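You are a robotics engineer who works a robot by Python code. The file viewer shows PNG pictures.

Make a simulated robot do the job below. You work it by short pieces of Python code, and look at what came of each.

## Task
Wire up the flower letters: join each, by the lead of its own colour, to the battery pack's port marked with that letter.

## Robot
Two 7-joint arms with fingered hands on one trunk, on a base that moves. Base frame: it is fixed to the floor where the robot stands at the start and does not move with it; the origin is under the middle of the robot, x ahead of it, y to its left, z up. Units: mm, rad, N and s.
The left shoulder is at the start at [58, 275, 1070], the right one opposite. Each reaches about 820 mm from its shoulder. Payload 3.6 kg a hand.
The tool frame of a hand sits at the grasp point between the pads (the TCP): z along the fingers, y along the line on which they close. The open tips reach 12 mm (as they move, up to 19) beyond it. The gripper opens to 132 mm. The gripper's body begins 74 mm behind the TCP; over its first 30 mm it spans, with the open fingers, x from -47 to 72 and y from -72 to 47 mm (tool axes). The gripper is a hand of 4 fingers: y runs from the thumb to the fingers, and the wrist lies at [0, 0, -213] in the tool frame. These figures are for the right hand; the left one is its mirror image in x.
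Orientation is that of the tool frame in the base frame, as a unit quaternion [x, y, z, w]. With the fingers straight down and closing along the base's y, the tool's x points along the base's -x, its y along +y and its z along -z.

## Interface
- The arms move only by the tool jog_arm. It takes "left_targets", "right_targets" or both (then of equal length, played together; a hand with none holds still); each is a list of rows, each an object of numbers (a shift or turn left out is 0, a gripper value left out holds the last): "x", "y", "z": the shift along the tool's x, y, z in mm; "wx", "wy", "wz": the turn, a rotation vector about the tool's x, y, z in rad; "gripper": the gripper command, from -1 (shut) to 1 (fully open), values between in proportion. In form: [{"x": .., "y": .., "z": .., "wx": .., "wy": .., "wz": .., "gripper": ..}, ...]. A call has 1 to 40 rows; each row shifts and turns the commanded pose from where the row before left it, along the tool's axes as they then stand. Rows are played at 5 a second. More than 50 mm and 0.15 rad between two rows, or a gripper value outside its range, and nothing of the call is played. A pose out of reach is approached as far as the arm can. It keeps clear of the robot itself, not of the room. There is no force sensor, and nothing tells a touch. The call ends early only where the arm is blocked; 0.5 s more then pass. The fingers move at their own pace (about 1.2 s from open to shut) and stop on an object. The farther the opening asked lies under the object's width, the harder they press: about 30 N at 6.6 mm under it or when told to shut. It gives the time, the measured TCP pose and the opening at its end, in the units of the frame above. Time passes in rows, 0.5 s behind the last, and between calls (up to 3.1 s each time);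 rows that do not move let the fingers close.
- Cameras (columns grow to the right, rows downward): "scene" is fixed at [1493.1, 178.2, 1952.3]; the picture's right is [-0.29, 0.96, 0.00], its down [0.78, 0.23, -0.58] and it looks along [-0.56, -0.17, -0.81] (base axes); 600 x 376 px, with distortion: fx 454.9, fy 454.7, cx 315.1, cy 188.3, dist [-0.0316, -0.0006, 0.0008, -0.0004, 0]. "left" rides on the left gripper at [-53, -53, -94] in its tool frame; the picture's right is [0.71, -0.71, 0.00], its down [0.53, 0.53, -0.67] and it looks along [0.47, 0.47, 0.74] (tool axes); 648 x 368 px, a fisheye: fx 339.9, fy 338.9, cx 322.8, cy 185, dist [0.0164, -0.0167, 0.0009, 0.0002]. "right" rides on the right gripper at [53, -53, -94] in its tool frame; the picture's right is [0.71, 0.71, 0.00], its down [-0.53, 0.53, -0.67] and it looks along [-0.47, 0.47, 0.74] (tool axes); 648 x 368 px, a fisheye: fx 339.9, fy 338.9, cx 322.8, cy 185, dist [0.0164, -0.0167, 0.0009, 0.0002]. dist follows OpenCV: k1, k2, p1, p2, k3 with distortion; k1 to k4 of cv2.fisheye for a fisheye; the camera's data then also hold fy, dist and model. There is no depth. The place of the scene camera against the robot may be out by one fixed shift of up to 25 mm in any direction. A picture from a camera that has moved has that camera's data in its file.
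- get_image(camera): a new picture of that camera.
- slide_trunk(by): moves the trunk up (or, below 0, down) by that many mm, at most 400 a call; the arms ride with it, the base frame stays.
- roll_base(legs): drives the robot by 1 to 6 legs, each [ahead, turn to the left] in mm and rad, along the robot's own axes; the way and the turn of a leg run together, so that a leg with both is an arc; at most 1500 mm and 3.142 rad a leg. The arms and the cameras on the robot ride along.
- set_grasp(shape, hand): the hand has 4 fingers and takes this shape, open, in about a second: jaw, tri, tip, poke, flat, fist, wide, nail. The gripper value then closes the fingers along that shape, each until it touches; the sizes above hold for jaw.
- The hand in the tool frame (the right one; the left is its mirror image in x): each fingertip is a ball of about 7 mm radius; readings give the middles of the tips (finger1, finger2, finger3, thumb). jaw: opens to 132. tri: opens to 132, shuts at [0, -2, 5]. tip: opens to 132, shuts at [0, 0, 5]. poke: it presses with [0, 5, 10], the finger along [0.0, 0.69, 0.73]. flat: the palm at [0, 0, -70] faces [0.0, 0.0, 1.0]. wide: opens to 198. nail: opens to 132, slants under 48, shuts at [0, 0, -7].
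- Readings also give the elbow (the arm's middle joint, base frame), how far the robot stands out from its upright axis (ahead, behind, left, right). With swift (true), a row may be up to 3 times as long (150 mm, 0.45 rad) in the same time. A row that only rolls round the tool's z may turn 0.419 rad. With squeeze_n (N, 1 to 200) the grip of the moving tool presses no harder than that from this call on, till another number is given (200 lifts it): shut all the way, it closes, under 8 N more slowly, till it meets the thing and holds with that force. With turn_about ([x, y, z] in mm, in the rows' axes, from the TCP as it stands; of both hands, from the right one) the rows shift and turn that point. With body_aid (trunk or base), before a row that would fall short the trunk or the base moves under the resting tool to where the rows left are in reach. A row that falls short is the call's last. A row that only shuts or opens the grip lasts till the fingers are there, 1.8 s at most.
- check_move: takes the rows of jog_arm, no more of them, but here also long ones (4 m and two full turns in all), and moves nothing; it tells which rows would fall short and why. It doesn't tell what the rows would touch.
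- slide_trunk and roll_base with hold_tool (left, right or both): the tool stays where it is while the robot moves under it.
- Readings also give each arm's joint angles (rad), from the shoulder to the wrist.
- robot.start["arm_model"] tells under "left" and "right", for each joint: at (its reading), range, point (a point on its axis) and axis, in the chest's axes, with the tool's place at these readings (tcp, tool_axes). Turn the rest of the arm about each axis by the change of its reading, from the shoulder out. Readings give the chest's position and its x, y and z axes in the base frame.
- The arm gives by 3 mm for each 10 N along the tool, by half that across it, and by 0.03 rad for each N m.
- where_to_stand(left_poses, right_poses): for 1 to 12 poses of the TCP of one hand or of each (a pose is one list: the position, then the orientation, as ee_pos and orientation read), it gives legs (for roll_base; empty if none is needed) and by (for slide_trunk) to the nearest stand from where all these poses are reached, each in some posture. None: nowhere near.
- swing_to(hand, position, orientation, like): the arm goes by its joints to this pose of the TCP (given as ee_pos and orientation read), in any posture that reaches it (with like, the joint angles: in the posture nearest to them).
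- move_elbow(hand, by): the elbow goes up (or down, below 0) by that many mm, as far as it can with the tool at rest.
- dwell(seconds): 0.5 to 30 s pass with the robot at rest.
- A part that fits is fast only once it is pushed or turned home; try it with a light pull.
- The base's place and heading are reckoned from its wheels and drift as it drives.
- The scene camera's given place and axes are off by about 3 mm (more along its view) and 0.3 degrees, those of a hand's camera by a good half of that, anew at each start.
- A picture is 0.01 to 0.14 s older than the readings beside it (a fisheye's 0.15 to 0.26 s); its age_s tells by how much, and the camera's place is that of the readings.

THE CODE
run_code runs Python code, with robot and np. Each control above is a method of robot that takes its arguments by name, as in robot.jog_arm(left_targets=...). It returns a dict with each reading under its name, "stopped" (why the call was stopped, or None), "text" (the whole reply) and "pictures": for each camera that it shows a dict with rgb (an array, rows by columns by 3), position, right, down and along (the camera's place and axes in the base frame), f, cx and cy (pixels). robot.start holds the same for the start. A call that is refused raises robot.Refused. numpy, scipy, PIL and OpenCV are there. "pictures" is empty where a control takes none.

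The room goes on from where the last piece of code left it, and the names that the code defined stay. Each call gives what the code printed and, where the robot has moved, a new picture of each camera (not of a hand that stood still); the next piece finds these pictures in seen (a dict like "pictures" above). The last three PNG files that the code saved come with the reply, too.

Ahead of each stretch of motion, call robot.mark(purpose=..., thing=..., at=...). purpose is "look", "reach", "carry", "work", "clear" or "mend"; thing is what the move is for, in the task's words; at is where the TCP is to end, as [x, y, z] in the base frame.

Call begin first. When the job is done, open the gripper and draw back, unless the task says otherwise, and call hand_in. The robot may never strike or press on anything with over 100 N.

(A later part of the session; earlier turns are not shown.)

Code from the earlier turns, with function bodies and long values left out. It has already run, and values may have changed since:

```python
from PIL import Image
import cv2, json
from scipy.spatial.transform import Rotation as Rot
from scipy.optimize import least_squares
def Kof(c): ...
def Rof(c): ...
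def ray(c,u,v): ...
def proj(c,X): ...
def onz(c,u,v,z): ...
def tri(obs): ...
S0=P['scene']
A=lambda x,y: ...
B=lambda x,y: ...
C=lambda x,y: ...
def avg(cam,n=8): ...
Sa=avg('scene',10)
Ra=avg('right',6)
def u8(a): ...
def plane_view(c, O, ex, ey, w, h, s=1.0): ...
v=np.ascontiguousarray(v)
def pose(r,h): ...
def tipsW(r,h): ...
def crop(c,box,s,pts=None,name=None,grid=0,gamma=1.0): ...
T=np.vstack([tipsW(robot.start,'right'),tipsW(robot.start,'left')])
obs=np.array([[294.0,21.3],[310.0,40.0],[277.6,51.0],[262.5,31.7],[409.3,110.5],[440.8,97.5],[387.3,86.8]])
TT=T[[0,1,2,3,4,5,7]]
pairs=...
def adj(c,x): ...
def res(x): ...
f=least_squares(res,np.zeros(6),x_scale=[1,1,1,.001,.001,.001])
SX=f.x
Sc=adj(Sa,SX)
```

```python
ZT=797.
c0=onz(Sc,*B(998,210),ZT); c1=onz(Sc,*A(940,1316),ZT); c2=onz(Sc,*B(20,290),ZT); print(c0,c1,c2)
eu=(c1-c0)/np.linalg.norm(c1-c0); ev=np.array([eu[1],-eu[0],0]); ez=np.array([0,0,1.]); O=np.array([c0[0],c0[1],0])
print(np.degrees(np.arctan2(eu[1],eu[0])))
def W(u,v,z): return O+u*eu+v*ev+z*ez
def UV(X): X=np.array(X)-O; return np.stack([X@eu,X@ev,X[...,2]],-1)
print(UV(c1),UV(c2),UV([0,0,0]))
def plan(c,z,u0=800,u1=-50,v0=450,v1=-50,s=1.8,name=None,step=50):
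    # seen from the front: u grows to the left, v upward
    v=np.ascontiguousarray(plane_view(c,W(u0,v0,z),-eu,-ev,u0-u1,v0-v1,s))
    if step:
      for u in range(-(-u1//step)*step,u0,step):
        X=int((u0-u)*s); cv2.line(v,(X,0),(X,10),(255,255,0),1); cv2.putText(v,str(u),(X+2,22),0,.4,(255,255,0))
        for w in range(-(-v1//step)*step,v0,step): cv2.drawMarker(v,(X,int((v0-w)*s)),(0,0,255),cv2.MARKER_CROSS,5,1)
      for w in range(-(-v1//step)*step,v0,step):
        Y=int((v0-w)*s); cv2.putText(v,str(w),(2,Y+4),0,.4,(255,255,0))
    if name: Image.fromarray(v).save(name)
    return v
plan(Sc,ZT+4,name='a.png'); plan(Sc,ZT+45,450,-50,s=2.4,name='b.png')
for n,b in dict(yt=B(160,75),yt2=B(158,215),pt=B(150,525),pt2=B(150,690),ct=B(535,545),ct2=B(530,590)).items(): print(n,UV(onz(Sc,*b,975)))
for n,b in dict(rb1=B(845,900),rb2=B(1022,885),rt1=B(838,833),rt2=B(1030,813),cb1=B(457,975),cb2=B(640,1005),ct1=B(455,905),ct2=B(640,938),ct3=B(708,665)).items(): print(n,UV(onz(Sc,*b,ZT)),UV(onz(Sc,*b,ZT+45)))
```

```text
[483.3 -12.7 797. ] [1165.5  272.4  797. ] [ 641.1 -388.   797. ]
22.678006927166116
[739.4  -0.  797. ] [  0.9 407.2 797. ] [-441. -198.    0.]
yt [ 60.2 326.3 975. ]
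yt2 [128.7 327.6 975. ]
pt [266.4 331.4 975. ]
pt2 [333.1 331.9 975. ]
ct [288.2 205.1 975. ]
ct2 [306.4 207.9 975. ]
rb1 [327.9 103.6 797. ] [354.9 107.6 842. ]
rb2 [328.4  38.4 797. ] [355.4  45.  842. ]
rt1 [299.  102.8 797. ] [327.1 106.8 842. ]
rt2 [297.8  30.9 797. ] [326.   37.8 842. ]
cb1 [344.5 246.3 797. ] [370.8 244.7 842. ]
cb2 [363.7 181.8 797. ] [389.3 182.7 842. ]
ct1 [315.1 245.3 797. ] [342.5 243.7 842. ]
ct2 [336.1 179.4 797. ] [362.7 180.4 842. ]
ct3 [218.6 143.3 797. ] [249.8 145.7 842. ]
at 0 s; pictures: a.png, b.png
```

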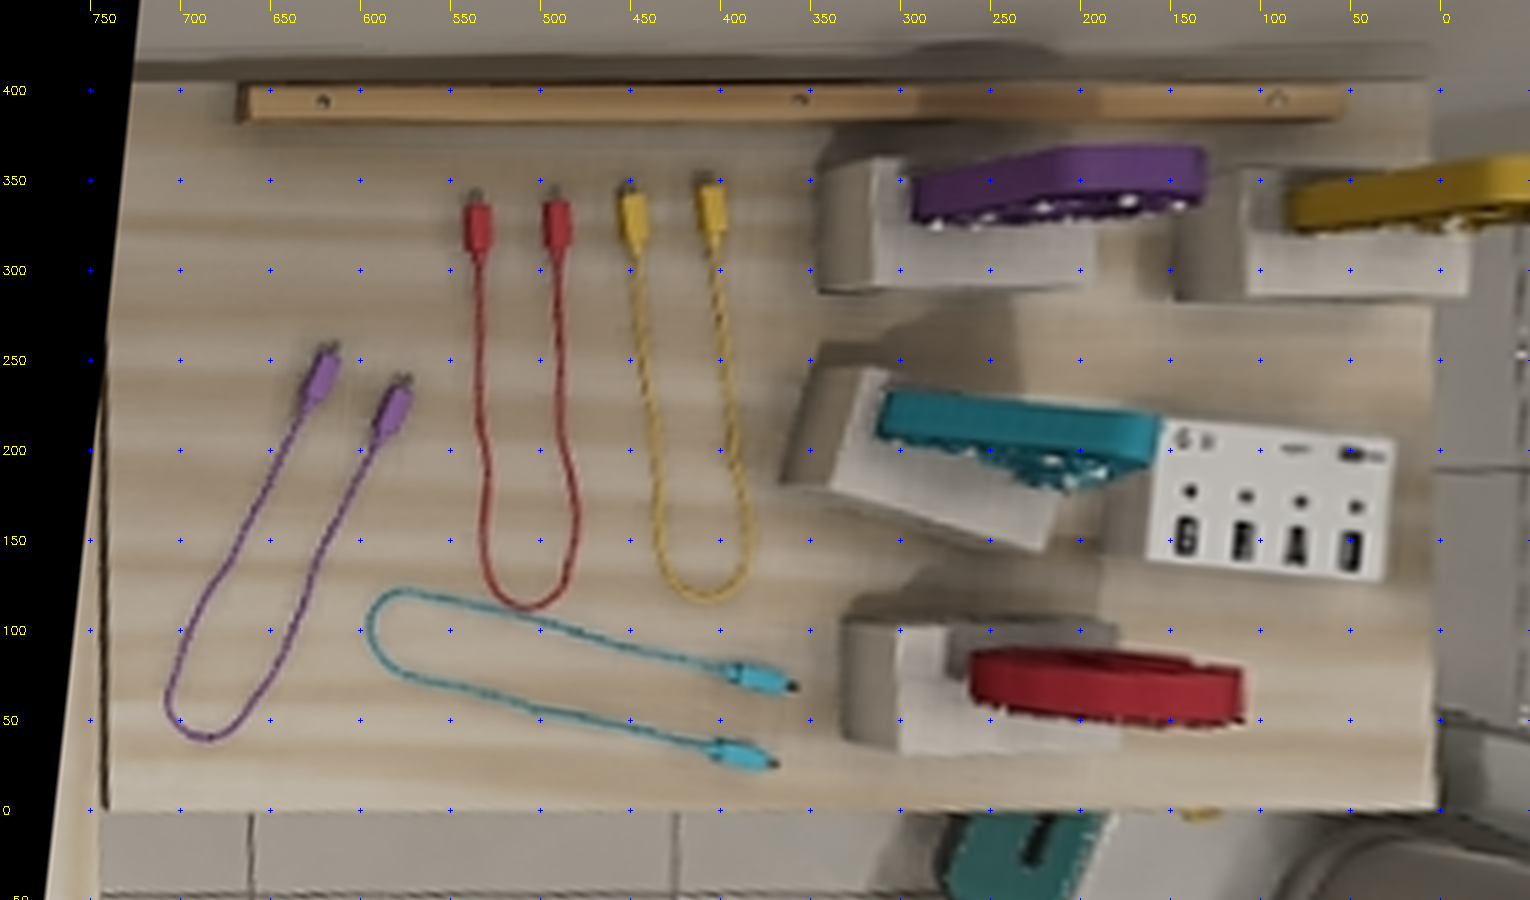

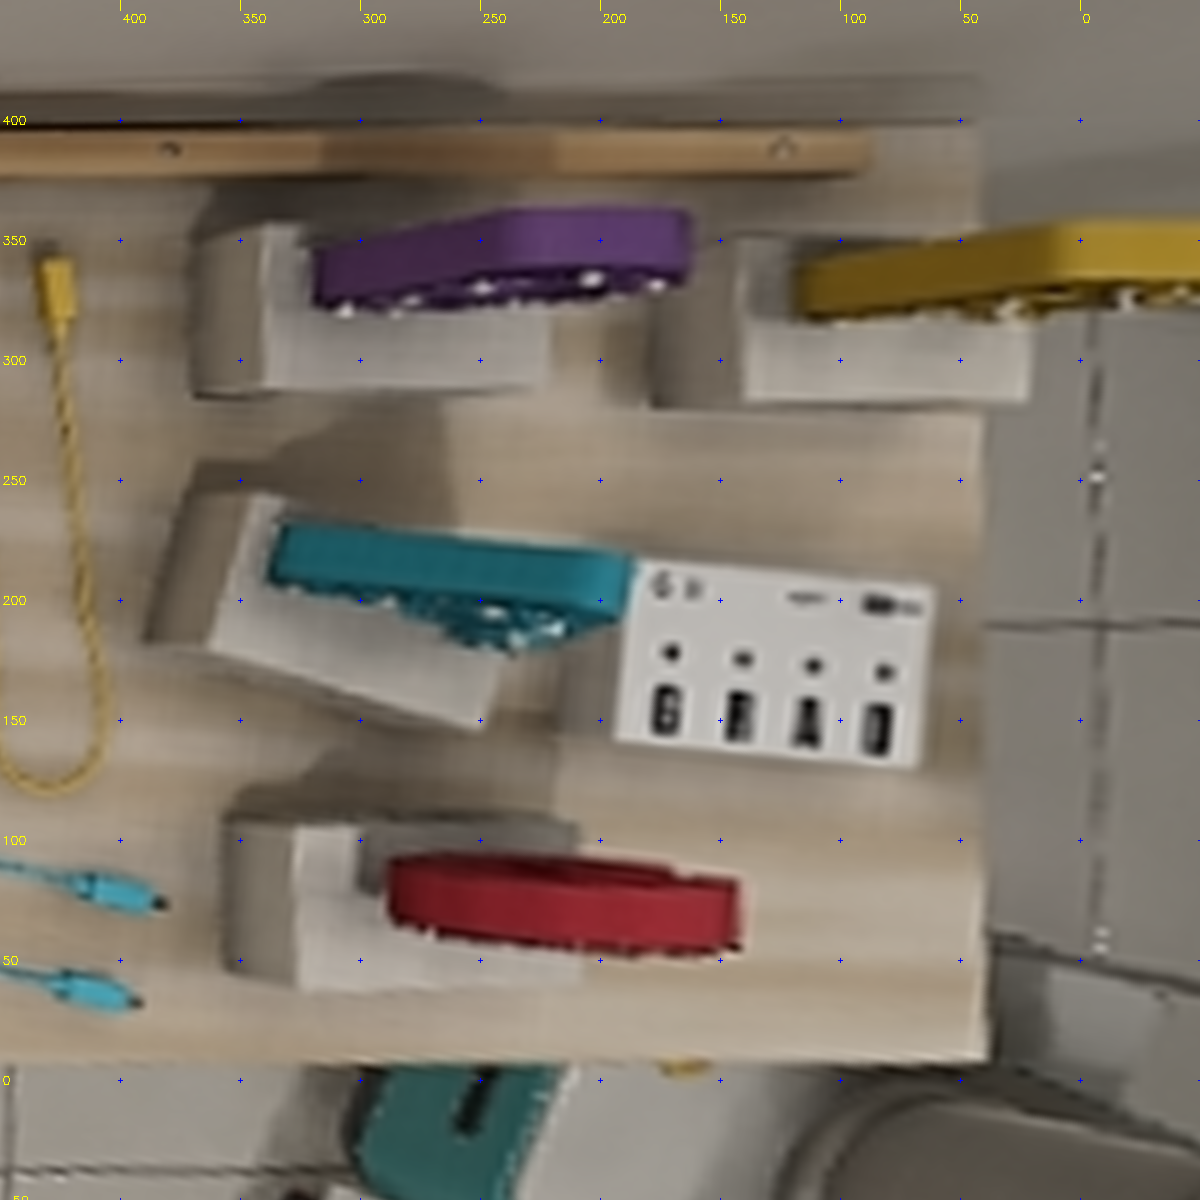

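```python
AM=robot.start['arm_model']
def fk(h,q,all=False):
    m=AM[h]; R=np.eye(3); t=np.zeros(3); pts=[]
    for i in range(7):
        p=np.array(m['point'][i]); a=np.array(m['axis'][i]); a/=np.linalg.norm(a)
        pts.append(R@p+t)
        Ri=Rot.from_rotvec(a*(q[i]-m['at'][i])).as_matrix()
        t=t+R@(p-Ri@p); R=R@Ri
    X=R@np.array(m['tcp'])+t; M=R@np.array(m['tool_axes']).T
    return (X,M,np.array(pts)) if all else (X,M)
def chest(r): return np.array(r['chest position'],float),np.array(r['chest axes']).T
cp,cR=chest(robot.start)
for h in ('left','right'):
    X,M,pts=fk(h,robot.start[h+'_joint angles'],True); print(cp+cR@X,cp+pts@cR.T); print(cR@M)
def ik(h,ch,X,M,q0,elb=None):
    cp,cR=ch; Xc=cR.T@(X-cp); Mc=cR.T@M; rg=np.array(AM[h]['range'])
    def r(q):
        x,m,pts=fk(h,q,True); o=[(x-Xc),200*Rot.from_matrix(Mc.T@m).as_rotvec(),0.3*(q-q0)]
        if elb is not None: o.append([0.01*((cp+cR@pts[3])[2]-elb)])
        return np.concatenate(o)
    f=least_squares(r,np.clip(q0,rg[:,0]+.011,rg[:,1]-.011),bounds=(rg[:,0]+.01,rg[:,1]-.01),max_nfev=60)
    x,m,pts=fk(h,f.x,True)
    return f.x,np.linalg.norm(f.fun[:6]),cp+pts@cR.T
def toolM(h,z,cam):
    # tool matrix from finger direction z and the side on which the camera stands
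    z=np.array(z,float);z/=np.linalg.norm(z); c=np.array(cam,float);c-=z*(c@z);c/=np.linalg.norm(c)
    ct=np.array([-1,-1,0] if h=='left' else [1,-1,0])/2**.5; zt=np.array([0,0,1.])
    return np.c_[c,np.cross(z,c),z]@np.c_[ct,np.cross(zt,ct),zt].T
def D(u,v,z): d=u*eu+v*ev+z*ez; return d/np.linalg.norm(d)
def stand(u,v,adeg,dz=0):
    f=D(np.cos(np.radians(adeg)),np.sin(np.radians(adeg)),0); Rz=np.c_[f,np.cross(ez,f),ez]
    return W(u,v,dz)+Rz@cp,Rz@cR
def cand(h):
    dn=D(0,0,-1); s=np.sin;c=np.cos;r=np.radians
    return dict(y1=(W(405,325,813),toolM(h,dn,D(0,-1,0))),r2=(W(535,313,813),toolM(h,dn,D(0,-1,0))),p2=(W(626,230,813),toolM(h,dn,D(.42,-.9,0))),
     c2=(W(400,35,813),toolM(h,dn,D(1,.25,0))),
     Lr=(W(268,5,828),toolM(h,dn,D(0,-1,0))),Lc=(W(320,133,826),toolM(h,D(-.68,-.2,-.7),D(.29,-.96,0))),Lp=(W(276,256,826),toolM(h,D(.7,0,-.7),D(0,-1,0))),Ly=(W(83,252,828),toolM(h,dn,D(0,-1,0))),
     G=(W(166,170,866),toolM(h,D(.42,.9,-.17),ez)),Dp=(W(78,162,866),toolM(h,D(.42,.9,-.17),ez)))
np.set_printoptions(precision=2)
for h,st in [('left',(130,-270,90,50)),('left',(130,-330,105,50)),('right',(400,-300,70,50))]:
    print(h,st); ch=stand(*st)
    for n,(X,M) in cand(h).items():
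        best=None
        for j7 in (-2,0,2):
            q0=np.array(robot.start[h+'_joint angles']); q0[6]=j7; q0[5]=1.3
            o=ik(h,ch,X,M,q0,1200)
            if best is None or o[1]<best[1]-.2: best=o
        print(n,round(best[1],1),best[0],UV(best[2][3]).round())
```

```text
[ 509.2  181.3 1073.7] [[  36.   214.9 1047. ]
 [  57.3  275.6 1069.1]
 [ 138.5  314.4 1094.6]
 [ 337.2  379.4 1164.3]
 [ 407.4  328.3 1206.9]
 [ 509.2  181.1 1286.6]
 [ 509.1  181.2 1231.6]]
[[-1.  0.  0.]
 [ 0.  1.  0.]
 [-0.  0. -1.]]
[ 429.3 -219.8 1119.2] [[  36.  -214.3 1047. ]
 [  56.9 -274.5 1070.7]
 [ 123.9 -330.2 1105.2]
 [ 292.6 -436.9 1198.3]
 [ 350.9 -378.7 1248.8]
 [ 429.6 -219.8 1332.2]
 [ 429.5 -219.8 1277.1]]
[[-1.  0. -0.]
 [ 0.  1.  0.]
 [ 0.  0. -1.]]
left (130, -270, 90, 50)
y1 0.0 [ 1.8   0.68 -2.26  1.07 -0.79  0.97  2.75] [ 481.   87. 1171.]
r2 0.0 [ 1.71  0.92 -2.21  1.05 -0.86  1.01  2.53] [ 556.   59. 1163.]
p2 0.0 [ 1.75  1.26 -2.28  1.36 -0.99  0.91  2.05] [ 632.   -8. 1190.]
c2 0.0 [ 1.73  1.27 -2.03  2.43 -1.82  0.99  2.04] [ 633.  -10. 1191.]
Lr 0.0 [ 1.83  0.79 -1.88  2.41 -1.75  1.02 -1.95] [ 502.   75. 1196.]
Lc 0.0 [ 1.72  1.12 -2.18  1.81 -0.21  0.68  1.97] [ 604.   23. 1178.]
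Lp 0.1 [ 1.88  0.04 -2.33  0.91 -1.11  1.54 -2.93] [ 289.   77. 1136.]
Ly 0.0 [ 1.9   0.06 -2.03  0.84 -0.85  1.12 -2.99] [ 286.   75. 1148.]
G 0.0 [ 2.19 -0.31 -2.28  1.69 -1.86  1.64  2.16] [ 178.   -3. 1173.]
Dp 0.0 [ 2.04 -0.39 -2.12  1.35 -1.96  1.81  1.88] [ 170.   -6. 1127.]
left (130, -330, 105, 50)
y1 0.0 [ 1.74  1.01 -2.28  1.14 -0.84  0.96  2.75] [ 480.   89. 1176.]
r2 0.0 [ 1.64  1.23 -2.24  1.07 -0.86  1.    2.49] [ 546.   60. 1165.]
p2 0.0 [ 1.61  1.58 -2.19  1.35 -1.05  0.95  2.01] [ 624.  -14. 1181.]
c2 0.0 [ 1.61  1.64 -2.02  2.47 -1.84  1.01  1.96] [ 632.  -28. 1187.]
Lr 0.0 [ 1.77  1.12 -1.95  2.49 -1.8   1.03 -1.95] [ 503.   75. 1195.]
Lc 0.0 [ 1.65  1.44 -2.21  1.83 -0.24  0.71  1.95] [ 596.   17. 1179.]
Lp 0.0 [ 1.82  0.39 -2.34  1.08 -1.18  1.5  -2.86] [ 290.   94. 1152.]
Ly 0.0 [ 1.83  0.42 -2.04  1.04 -0.95  1.08 -2.91] [ 293.   94. 1162.]
G 0.0 [ 2.05 -0.04 -2.4   1.8  -1.88  1.68  2.23] [ 164.   15. 1176.]
Dp 0.0 [ 2.1  -0.25 -2.38  1.47 -1.72  1.62  2.02] [ 122.  -31. 1159.]
right (400, -300, 70, 50)
y1 0.0 [ 1.77  0.61 -2.09  1.09 -0.96  1.03 -2.99] [ 214.  154. 1160.]
r2 4.7 [ 1.55  0.18 -1.37  0.47 -1.56  1.4  -2.99] [ 322.  113. 1071.]
p2 4.1 [ 1.65 -0.14 -1.53  0.2  -1.37  1.39 -2.51] [ 400.   45. 1070.]
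c2 0.0 [ 1.85  0.7  -1.92  2.23 -1.67  0.96  0.09] [ 195.  150. 1195.]
Lr 25.0 [ 0.64  0.86 -0.7   2.5  -1.88  2.   -2.09] [ 17.  69. 932.]
Lc 0.0 [ 1.92  0.43 -2.24  1.55 -0.93  1.48 -2.23] [ 274.  132. 1188.]
Lp 0.0 [ 1.62  1.38 -2.15  1.74 -0.1   0.49  2.14] [ -19.   99. 1173.]
Ly 3.5 [ 2.03  1.47 -2.56  1.77 -1.16  0.81  2.99] [ -30.   69. 1233.]
G 0.0 [ 1.21  1.58 -2.38  2.46 -1.11 -1.43 -1.54] [ -89.   40. 1131.]
Dp 0.0 [ 0.81  1.87 -2.07  2.34 -1.38 -1.23 -1.28] [-129.  -38. 1166.]
at 0 s; pictures: none, as the robot has not moved
```

```python
np.set_printoptions(precision=1)
for p in [(326,9),(340,9)]: print('foot',UV(onz(Ra,*p,0)))
for x in (80,120,160,200):
    o=[]
    for p in [(380,62),(345,55),(368,31)]:
        a,d=ray(Sc,*p); o.append(a+d*(x-a[0])/d[0])
    print(x,o)
for z in (0,100,150): print(z,onz(Sc,395,209,z),onz(Sc,413,137,z))
print('rear table leg',UV(onz(Sc,424,138,0)),'bin',UV(onz(Sc,290,110,0)),'basket',UV(onz(Sc,340,109,0)))
print('other table',UV(onz(Sc,390,363,797)),UV(onz(Sc,598,340,797)))
c=cand('left')
r=robot.where_to_stand(left_poses=[list(X)+list(Rot.from_matrix(M).as_quat()) for X,M in c.values()])
print(r['text'])
```

```text
foot [40.6 88.6  0. ]
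foot [21.6 43.7  0. ]
80 [array([ 80. ,  24.5, 801.1]), array([  80. , -114.1,  802.5]), array([ 80. , -34.6, 927.9])]
120 [array([120. ,  29.1, 833.2]), array([ 120. , -105.6,  834.6]), array([120. , -28.4, 956.4])]
160 [array([160. ,  33.7, 865.3]), array([160. , -97.1, 866.7]), array([160. , -22.1, 984.9])]
200 [array([200. ,  38.3, 897.4]), array([200. , -88.6, 898.7]), array([ 200. ,  -15.8, 1013.4])]
0 [182.7 217.7   0. ] [-328.   224.5   -0. ]
100 [250.5 216.1 100. ] [-233.8  222.6  100. ]
150 [284.3 215.3 150. ] [-186.8  221.7  150. ]
rear table leg [-643.2 -592.4   -0. ] bin [-944.9  148.9    0. ] basket [-921.8 -148.7    0. ]
other table [740.5  -5.7 797. ] [ 745.5 -539.2  797. ]
legs: [[0.0, 0.62], [645.2, 0.0], [0.0, -2.19]]
by: -200.0
at 0 s; pictures: scene
```

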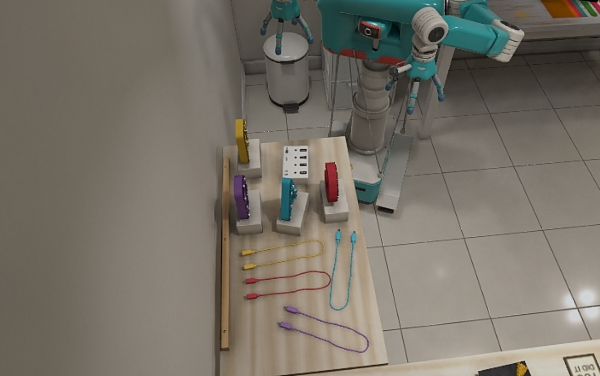

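```python
def sim_legs(legs,st):
    x,y,h=st; out=[]
    for s,t in legs:
        n=40
        for i in range(n):
            x+=s/n*np.cos(h+t/n/2); y+=s/n*np.sin(h+t/n/2); h+=t/n; out.append((x,y,h))
    return np.array(out)
st=robot.start['robot x, y, heading']; goal=W(70,-280,0); gh=np.arctan2(ev[1],ev[0])
def mk(p): return [[150*p[0],p[0]],[p[1],0],[130*abs(gh-st[2]-p[0]),gh-st[2]-p[0]]]
f=least_squares(lambda p:sim_legs(mk(p),st)[-1,:2]-goal[:2],[.8,400]); legs=mk(f.x); print(legs)
path=sim_legs(legs,st); md=1e9; mv=-1e9
for x,y,h in path:
    Rz=Rot.from_euler('z',h).as_matrix()
    for cpt in [(255,-220,0),(255,220,0),(255,0,0),(255,-110,0)]:
        md=min(md,np.linalg.norm(UV(Rz@cpt+[x,y,0])[:2]-[45,60]))
    mv=max(mv,UV(Rz@np.array([150,-220,0])+[x,y,0])[1])
print(md,mv)
robot.mark(purpose='reach',thing='the table with the flower letters and leads',at=list(W(250,230,1072)))
r=robot.roll_base(legs=[[float(a),float(b)] for a,b in legs]); print(r['text'])
```

```text
[[np.float64(187.15805725024538), np.float64(1.2477203816683025)], [np.float64(169.11472704305692), 0], [np.float64(315.3424065732289), np.float64(-2.4257108197940687)]]
85.88880057780196 62.967578100427154
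time: 11.1
left_ee_pos: [843.7, -124.5, 1072.4]
left_orientation: [0.568, 0.823, 0.0, 0.0]
left_finger_gap: 132.2
left_shape: jaw
left_fingertips: [[-73.3, -0.7, 4.9], [-0.5, 73.4, 4.9], [73.4, 0.2, 5.2], [0.9, -73.2, 4.9]]
left_joint angles: [1.805, 0.817, -1.007, 1.318, -1.377, 1.986, -0.602]
left_elbow: [969.8, 106.3, 1167.2]
right_ee_pos: [441.1, -191.2, 1118.3]
right_orientation: [0.568, 0.823, 0.0, -0.001]
right_finger_gap: 132.0
right_shape: jaw
right_fingertips: [[72.4, -0.1, 4.9], [-0.3, 72.2, 5.3], [-72.3, 0.3, 5.1], [-0.2, -73.0, 5.7]]
right_joint angles: [1.89, 1.068, -1.018, 1.609, -1.131, 2.014, 2.681]
right_elbow: [190.7, -141.8, 1198.5]
trunk travel left (down, up): [-325.0, 351.0]
robot x, y, heading: [494.4, 286.2, -1.21]
stands out: [590.0, 250.0, 452.0, 509.0]
chest position: [501.2, 274.3, 1047.9]
chest axes: [[0.3525, -0.9326, -0.0774], [0.9354, 0.3536, 0.0001], [0.0273, -0.0725, 0.997]]
cut short: leg 3
at 11 s; pictures: scene, right, left
```

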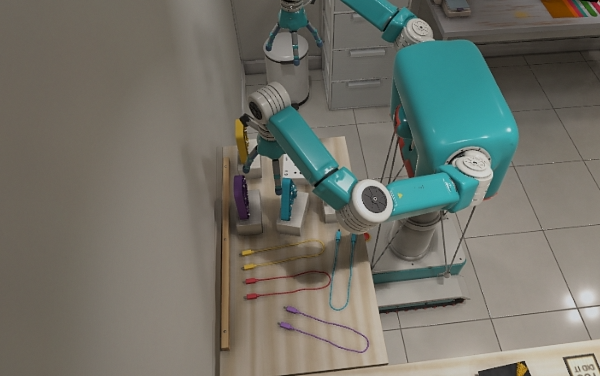

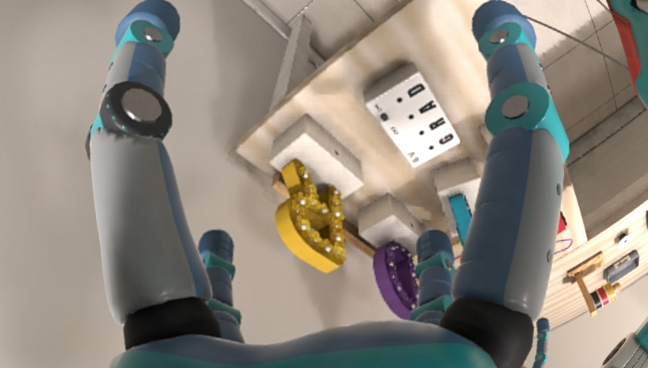

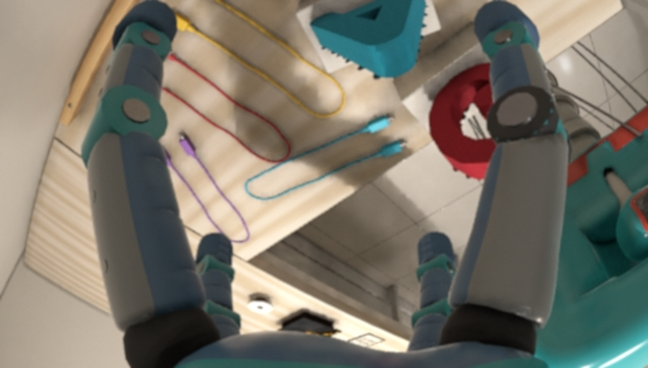

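```python
print(r['stopped'], [k for k in r.keys()])
print(UV([494.4,286.2,0]), path[-1], UV([*path[-1,:2],0]))
S1=adj(avg('scene',4),SX); R1=avg('right',4); L1=avg('left',4); r1=r
T=np.vstack([tipsW(r,'right'),tipsW(r,'left')])
crop(S1,(220,0,540,376),3.5,proj(S1,T),'a.png',20,0.75)
crop(R1,(200,20,500,330),4,None,'b.png',20)
crop(L1,(130,0,520,260),4,None,'c.png',20)
```

```text
None ['stopped', 'text', 'time', 'left_ee_pos', 'left_orientation', 'left_finger_gap', 'left_shape', 'left_fingertips', 'left_joint angles', 'left_elbow', 'right_ee_pos', 'right_orientation', 'right_finger_gap', 'right_shape', 'right_fingertips', 'right_joint angles', 'right_elbow', 'trunk travel left (down, up)', 'robot x, y, heading', 'stands out', 'chest position', 'chest axes', 'cut short', 'pictures']
[ 125.5 -271.5    0. ] [439.9 272.7  -1.2] [  70. -280.    0.]
at 11 s; pictures: a.png, b.png, c.png
```

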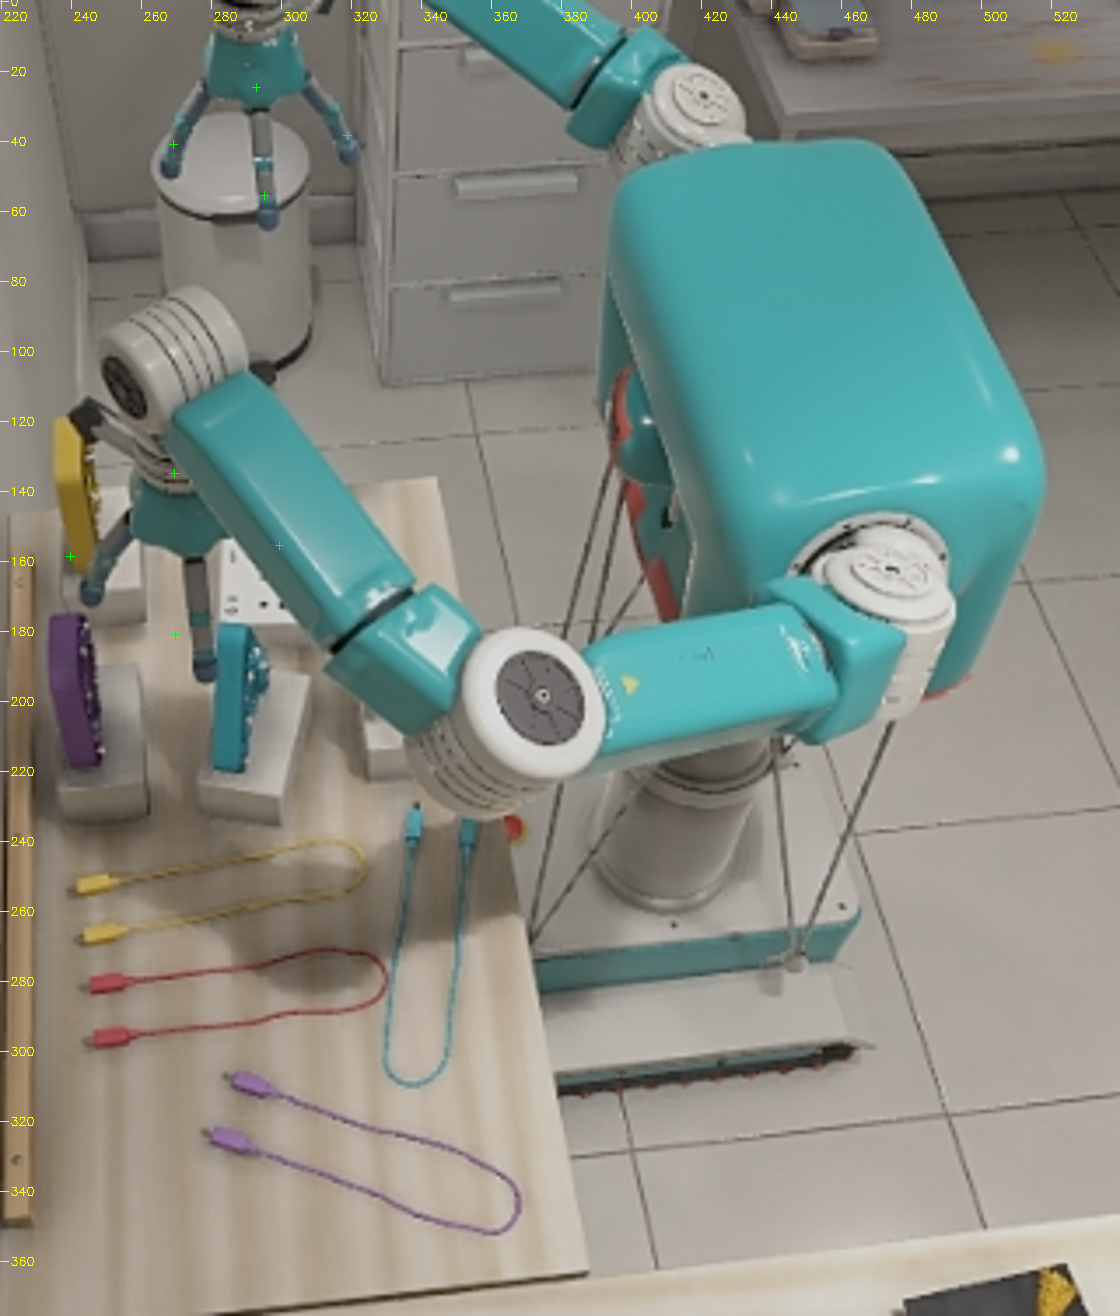

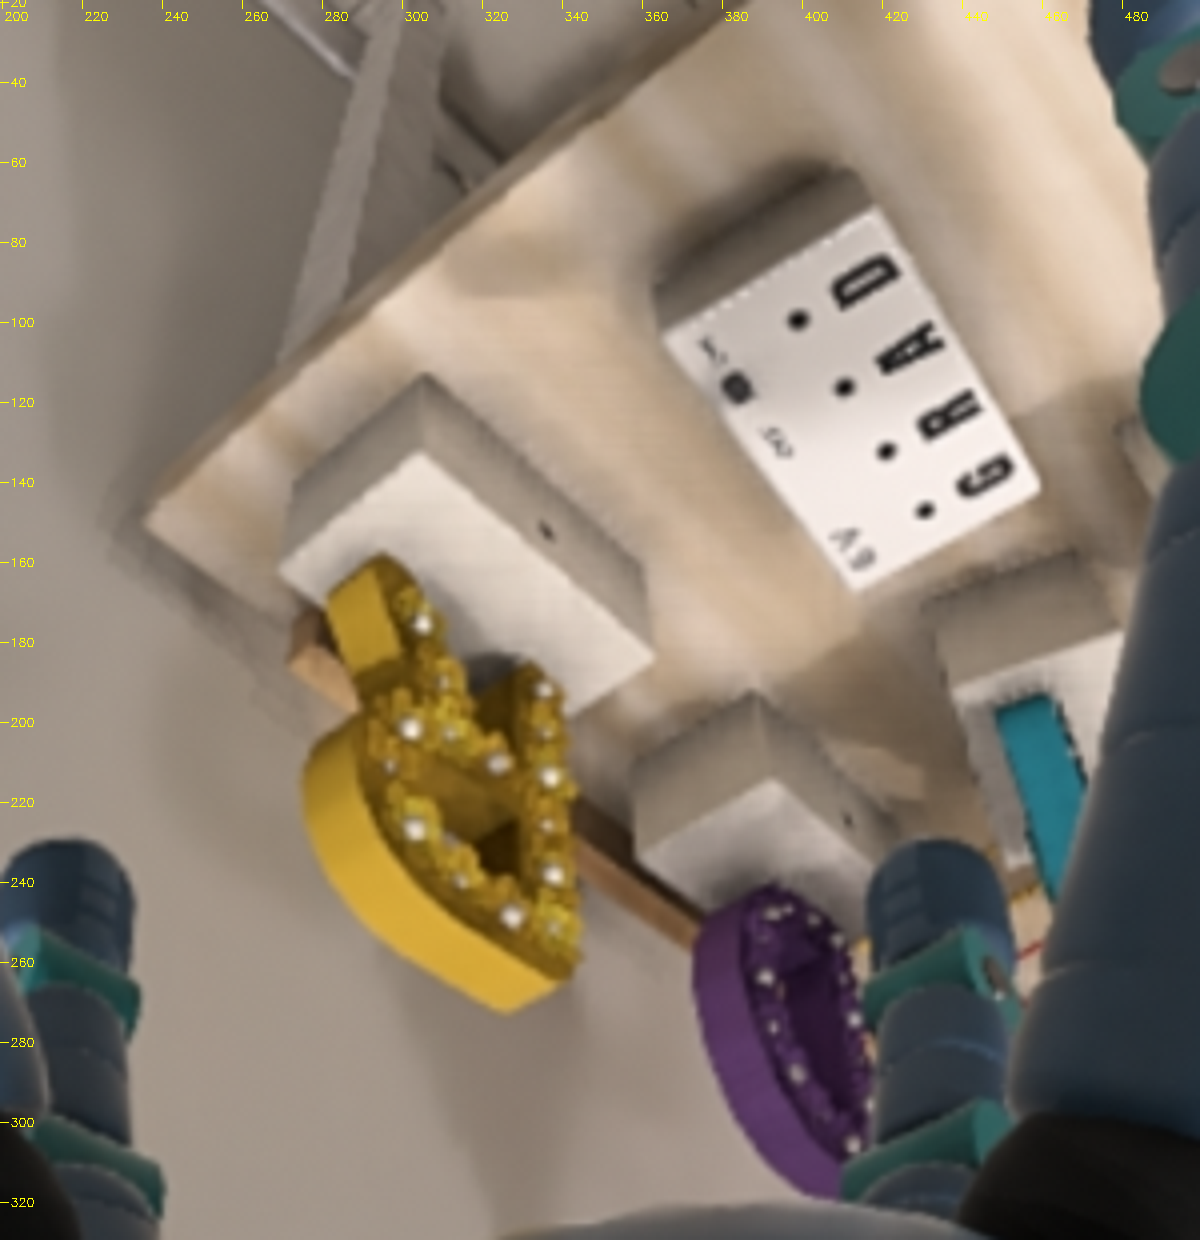

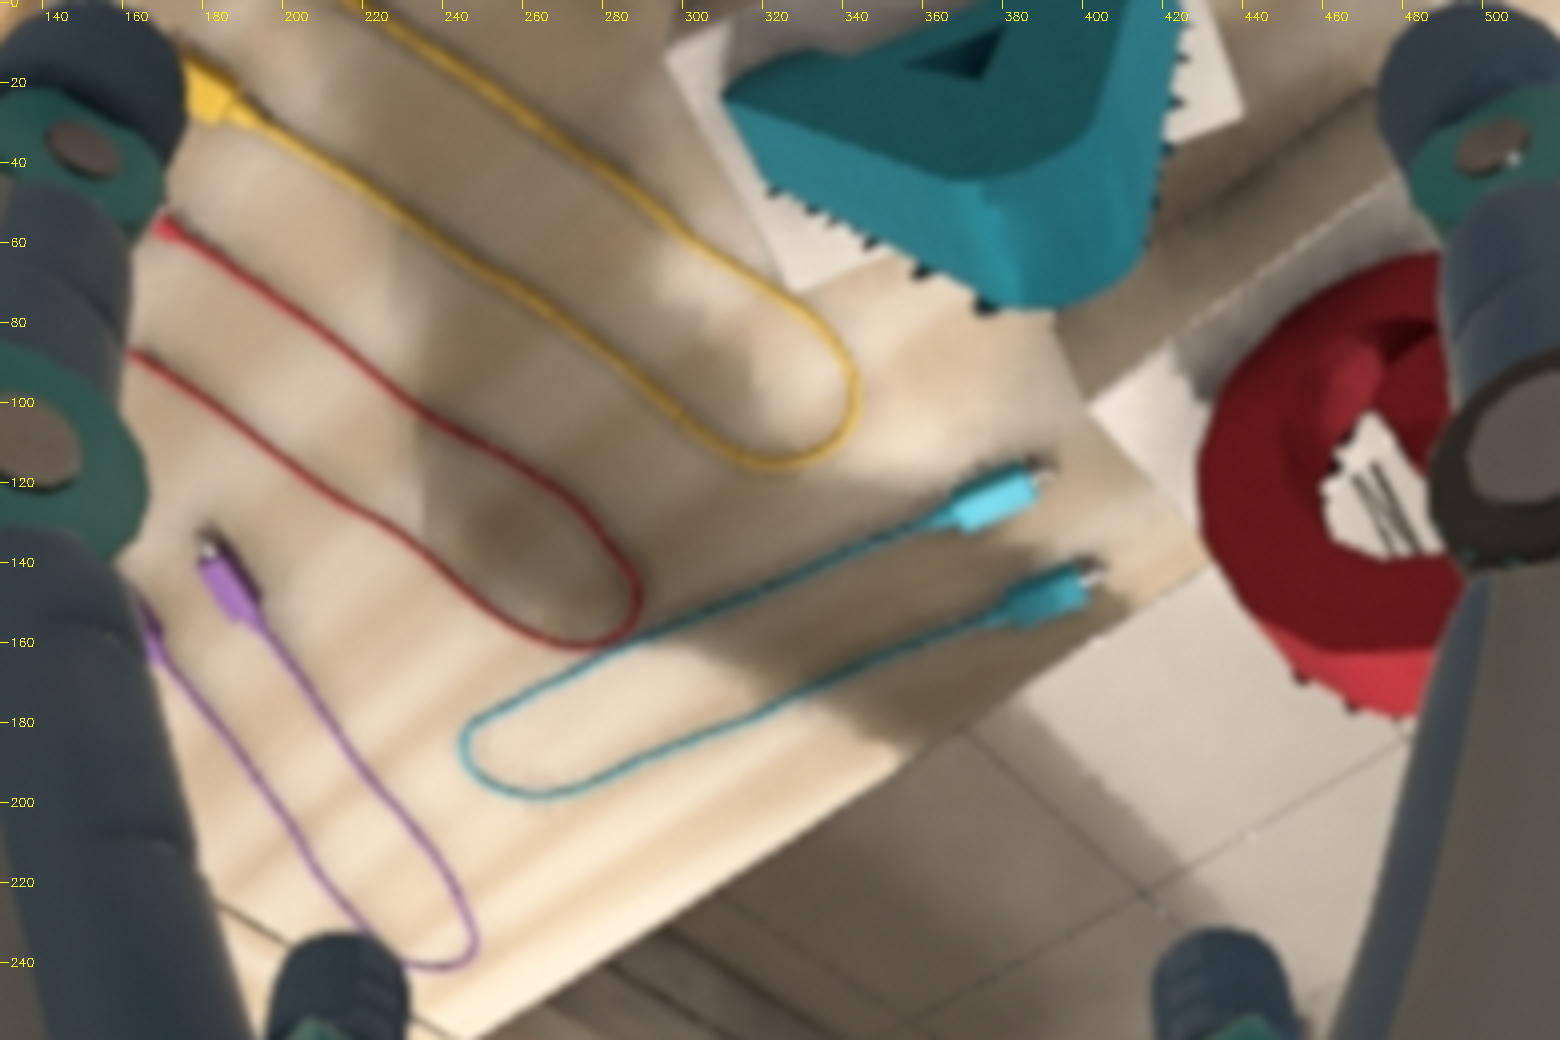

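```python
def dark(c,u,v,rad=4,sign=-1):
    g=c['rgb'].astype(float).mean(2)*sign
    for it in range(3):
        x0,y0=int(round(u)),int(round(v)); Y,X=np.mgrid[y0-rad-1:y0+rad+2,x0-rad-1:x0+rad+2]
        p=g[Y,X]; d=np.hypot(X-u,Y-v); ring=(d>rad-1)&(d<=rad+.7); bg=np.median(p[ring]); w=np.clip(p-bg-0.25*(p[d<=rad].max()-bg),0,None)*(d<=rad)
        u,v=(w*X).sum()/w.sum(),(w*Y).sum()/w.sum()
    return u,v
def cr(box,s): return lambda x,y:(box[0]+(x+.5)/s-.5,box[1]+(y+.5)/s-.5)
bR=cr((200,20),4); cL=cr((130,0),4); aS=cr((220,0),3.5)
crop(S1,(235,10,335,80),10,proj(S1,T),'a.png',10,0.7)
crop(S1,(225,140,325,240),10,proj(S1,T),'b.png',10,0.7)
crop(Sa,(230,215,375,360),8,None,'c.png',10,0.8)
```

```text
at 11 s; pictures: a.png, b.png, c.png
```

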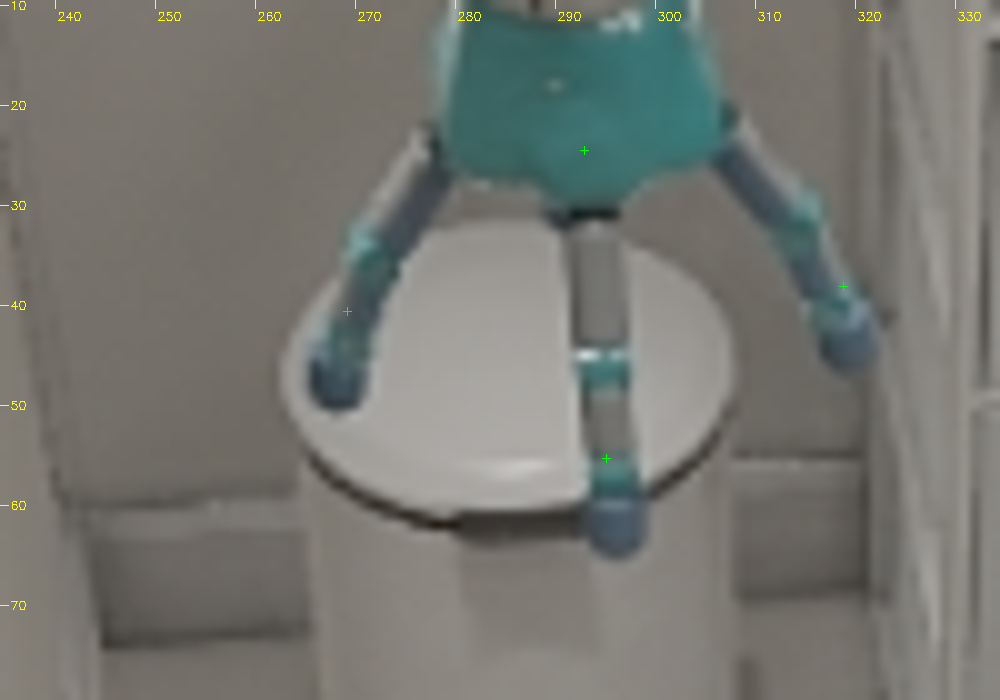

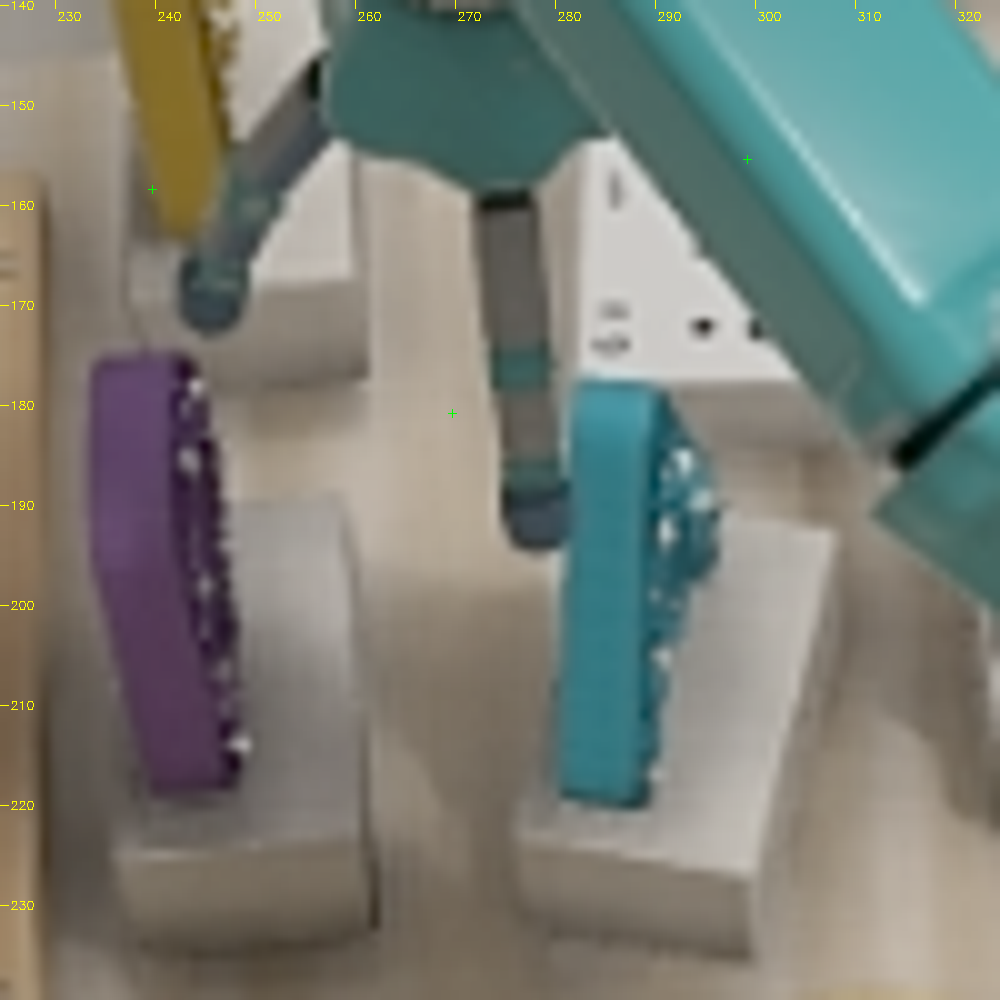

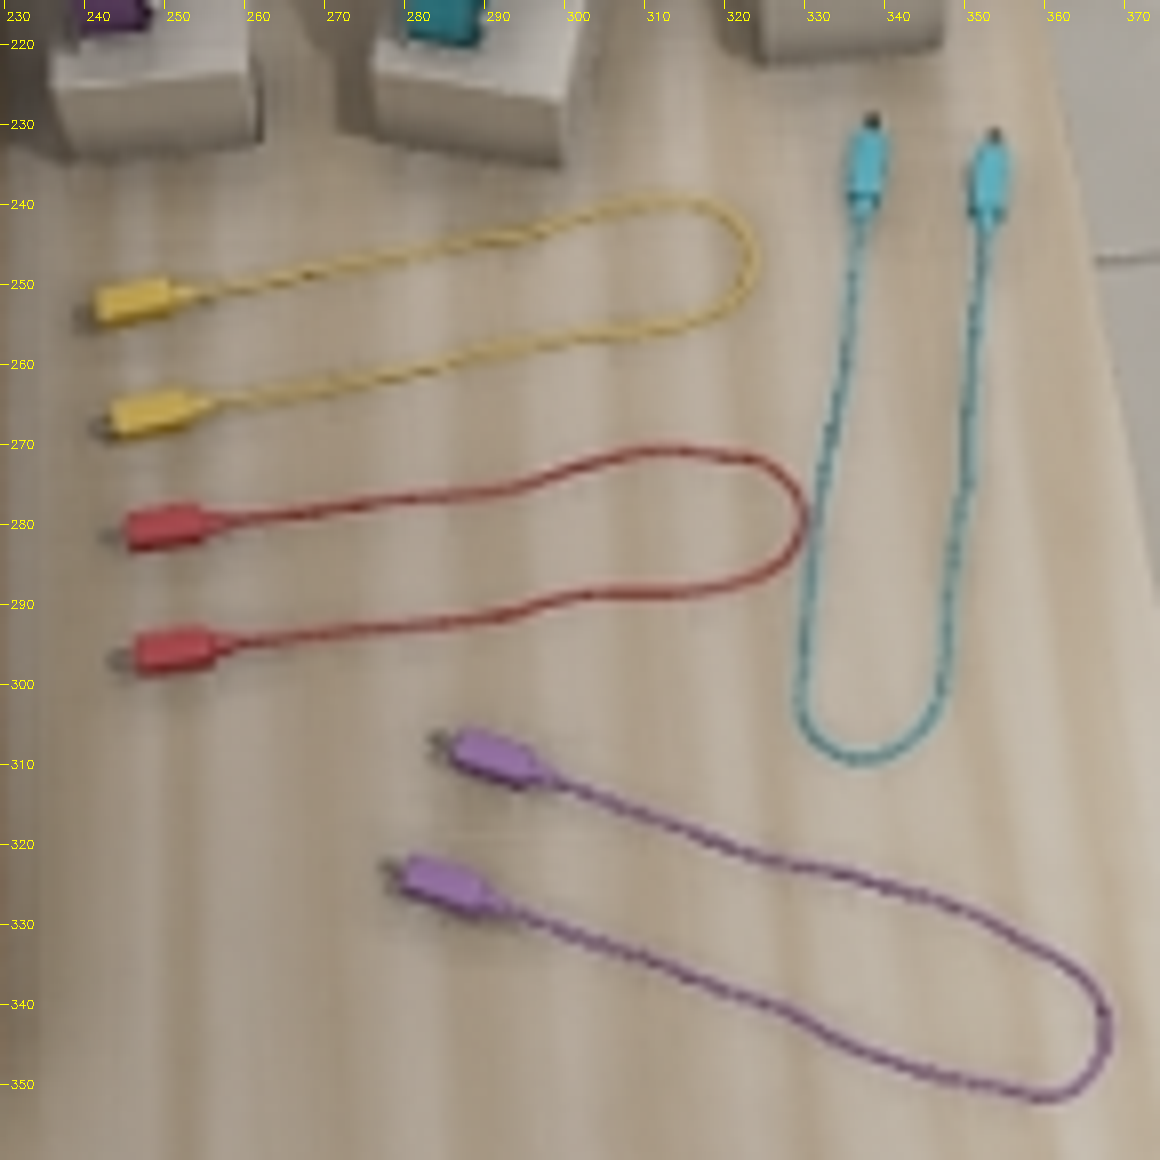

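```python
def xf(c,R,t):
    c=dict(c); M=R@Rof(c); c['position']=R@np.array(c['position'])+t; c['right'],c['down'],c['along']=M.T; return c
def mount(c,m):
    c=dict(c); M=Rof(c); c['position']=np.array(c['position'])+M@m[:3]; M=M@Rot.from_rotvec(m[3:6]).as_matrix(); c['right'],c['down'],c['along']=M.T; return c
Sraw=Sa; cS=cr((230,215),8)
lm={}
for n,a,b,c_ in [('D',B(605,320),C(461,354),bR(798,320)),('A',B(604,379),C(430,415),bR(845,387)),('R',B(603,439),C(401,473),bR(886,451)),('G',B(602,500),C(376,526),bR(925,510))]:
    lm[n]=[('S',dark(Sa,*a,3),.3),('R0',dark(Ra,*b,4),.3),('R1',dark(R1,*c_,5),.3)]
lm['corner']=[('S',B(998,210),.7),('R0',C(990,266),.7)]
lm['yFR']=[('S',B(316,232),.7),('R0',cr((150,60),8)(308,297),.7),('R1',bR(420,452),.7)]
lm['yFL']=[('S',B(326,460),.7),('R1',bR(655,657),.7)]
lm['yport']=[('R0',dark(Ra,*cr((150,60),8)(291,546),3),.4),('R1',dark(R1,*bR(546,531),4),.4)]
lm['tBR']=[('S',B(20,290),1.5),('R1',bR(145,520),1)]
lm['c1']=[('S',cS(866,166),.5),('L1',cL(995,502),.7)]
lm['c2']=[('S',cS(988,181),.5),('L1',cL(1045,595),.7)]
lm['p1']=[('S',cS(493,758),.5),('L1',cL(228,590),.7)]
lm['cFL']=[('S',B(640,938),.7),('L1',cL(795,293),.7)]
lm['cBL']=[('S',B(455,905),.7),('L1',cL(665,58),.7)]
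lm['rBL']=[('S',B(838,833),.7),('L1',cL(1088,410),.7)]
T0=np.vstack([tipsW(robot.start,'right'),tipsW(robot.start,'left')])[[0,1,2,3,4,5,7]]
T1=T[[1,2,3,4,5,6,7]]; pr=proj(S1,T); print(pr)
tipobs=[(268.2,47.6),(296.1,62.2),(319.2,43.8),(245.8,169.6),(278,191)]
tipidx=[int(np.argmin(np.linalg.norm(pr-np.array(o)+[3,8],axis=1))) for o in tipobs]; print(tipidx)
names=list(lm)
def cams(x):
    Rz=Rot.from_euler('z',x[8]).as_matrix(); piv=np.array([494,286,0.]); t=piv-Rz@piv+[x[6],x[7],0]   # old -> new frame
    return dict(S=xf(adj(Sraw,x[:6]),Rz,t),R0=xf(mount(Ra,x[9:15]),Rz,t),R1=mount(R1,x[9:15]),L1=mount(L1,x[15:21])),Rz,t
def res(x):
    cs,Rz,t=cams(x); o=[x[:3]/15,x[3:6]/.004,x[6:8]/100,[x[8]/.1],x[9:12]/1.2,x[12:15]/.0025,x[15:18]/1.2,x[18:21]/.0025]
    o.append(((proj(cs['S'],T0@Rz.T+t)-obs)/.6).ravel()); o.append(((proj(cs['S'],T[tipidx])-tipobs)/.6).ravel())
    X=x[21:].reshape(-1,3)
    for n,p in zip(names,X):
        for cn,uv,s in lm[n]: o.append((proj(cs[cn],p)[0]-uv)/s)
    i=names.index
    o.append([(X[i('c1'),2]-X[i('c2'),2])/.7,(X[i('c1'),2]-X[i('p1'),2])/.7,(X[i('c1'),2]-X[i('corner'),2]-6)/1.5,(X[i('tBR'),2]-X[i('corner'),2])/.5]+[(X[i(k),2]-X[i('yFR'),2])/.5 for k in ('yFL','cFL','cBL','rBL')]+[(X[i(k),2]-X[i('D'),2])/.2 for k in 'GRA'])
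    return np.concatenate(o)
x0=np.r_[SX,np.zeros(15)]; cs,_,_=cams(x0)
X0=[tri([(cs[cn],*uv) for cn,uv,s in lm[n]])[0] for n in names]
f=least_squares(res,np.r_[x0,np.ravel(X0)],x_scale='jac'); xb=f.x
print(xb[:3],xb[3:6]*1e3,xb[6:8],xb[8]*1e3,'\n',xb[9:12],xb[12:15]*1e3,xb[15:18],xb[18:21]*1e3,'\n',f.fun)
cs,Rz,t=cams(xb)
O=Rz@O+t; eu=Rz@eu; ev=Rz@ev
for n,p in zip(names,xb[21:].reshape(-1,3)): print(n,UV(p))
print('robot',UV([494.4,286.2,0]),np.degrees(np.arctan2(ev[1],ev[0])+1.21))
```

```text
[[318.9  38.2]
 [295.1  55.3]
 [269.2  40.7]
 [292.9  24.6]
 [239.7 158.5]
 [269.7 180.9]
 [299.2 155.5]
 [269.5 134.9]]
[2, 1, 0, 4, 5]
[ 10.2   9.6 -22.3] [3.4 5.5 3. ] [-8.6 -9.3] -55.65490832798284 
 [1.2 0.3 1.5] [-0.3  1.7  2. ] [-0.8  1.1  1.9] [-2.3  0.4 -2. ] 
 [ 0.7  0.6 -1.5  0.8  1.4  0.8 -0.1 -0.1 -0.6  1.   0.2  1.3 -0.1  0.7  0.8 -0.7  0.9  1.5 -0.9  0.2 -0.8 -0.1 -0.  -0.5 -0.3  0.9 -1.5  0.7 -0.9
 -0.4 -1.  -1.   0.3  1.1 -0.4 -0.6  1.5 -1.1  0.8 -1.9  1.2  0.6  1.   1.3  1.8  1.1 -0.3  0.8 -0.1 -0.6  1.   0.7 -0.3  0.5  0.1 -0.5  0.6  0.4
  0.3 -0.2 -0.3  0.1 -0.  -0.   0.4 -0.7 -0.1  0.4 -0.7  0.  -0.1 -0.   0.  -1.  -0.1  0.2 -0.7  0.8  0.3 -1.6  0.6  0.4 -0.9 -0.   0.  -0.  -0.1
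  0.2 -0.8  0.1  0.2  0.9 -0.4 -0.5 -0.4 -0.2 -0.3 -0.1  0.2 -2.3  0.8  1.7  0.7  0.1 -1.3 -0.3  0.2 -0.8 -1.5 -0.1  0.5  1.7 -0.9 -0.6 -0.5  0.2
 -0.2  0.3 -0.1  0.3 -0.2 -0.3  0.1  0.2  0.1 -0.1]
D [ 79.7 167.4 838.2]
A [109.7 170.5 838.2]
R [139.8 173.8 838.2]
G [169.9 176.8 838.3]
corner [ -0.3  -1.4 797.2]
yFR [ 30.2 282.2 848.2]
yFL [148.5 283.3 848.3]
yport [ 86.7 280.  837.3]
tBR [ -1.5 404.9 797.2]
c1 [380.8  70.6 803.7]
c2 [391.1  29.8 803.6]
p1 [586.3 222.6 803.8]
cFL [366.  178.5 848. ]
cBL [345.7 243.1 848. ]
rBL [331.4 102.3 848.2]
robot [ 136.7 -277.5    0. ] -1.1828912183851887
at 11 s; pictures: none, as the robot has not moved
```

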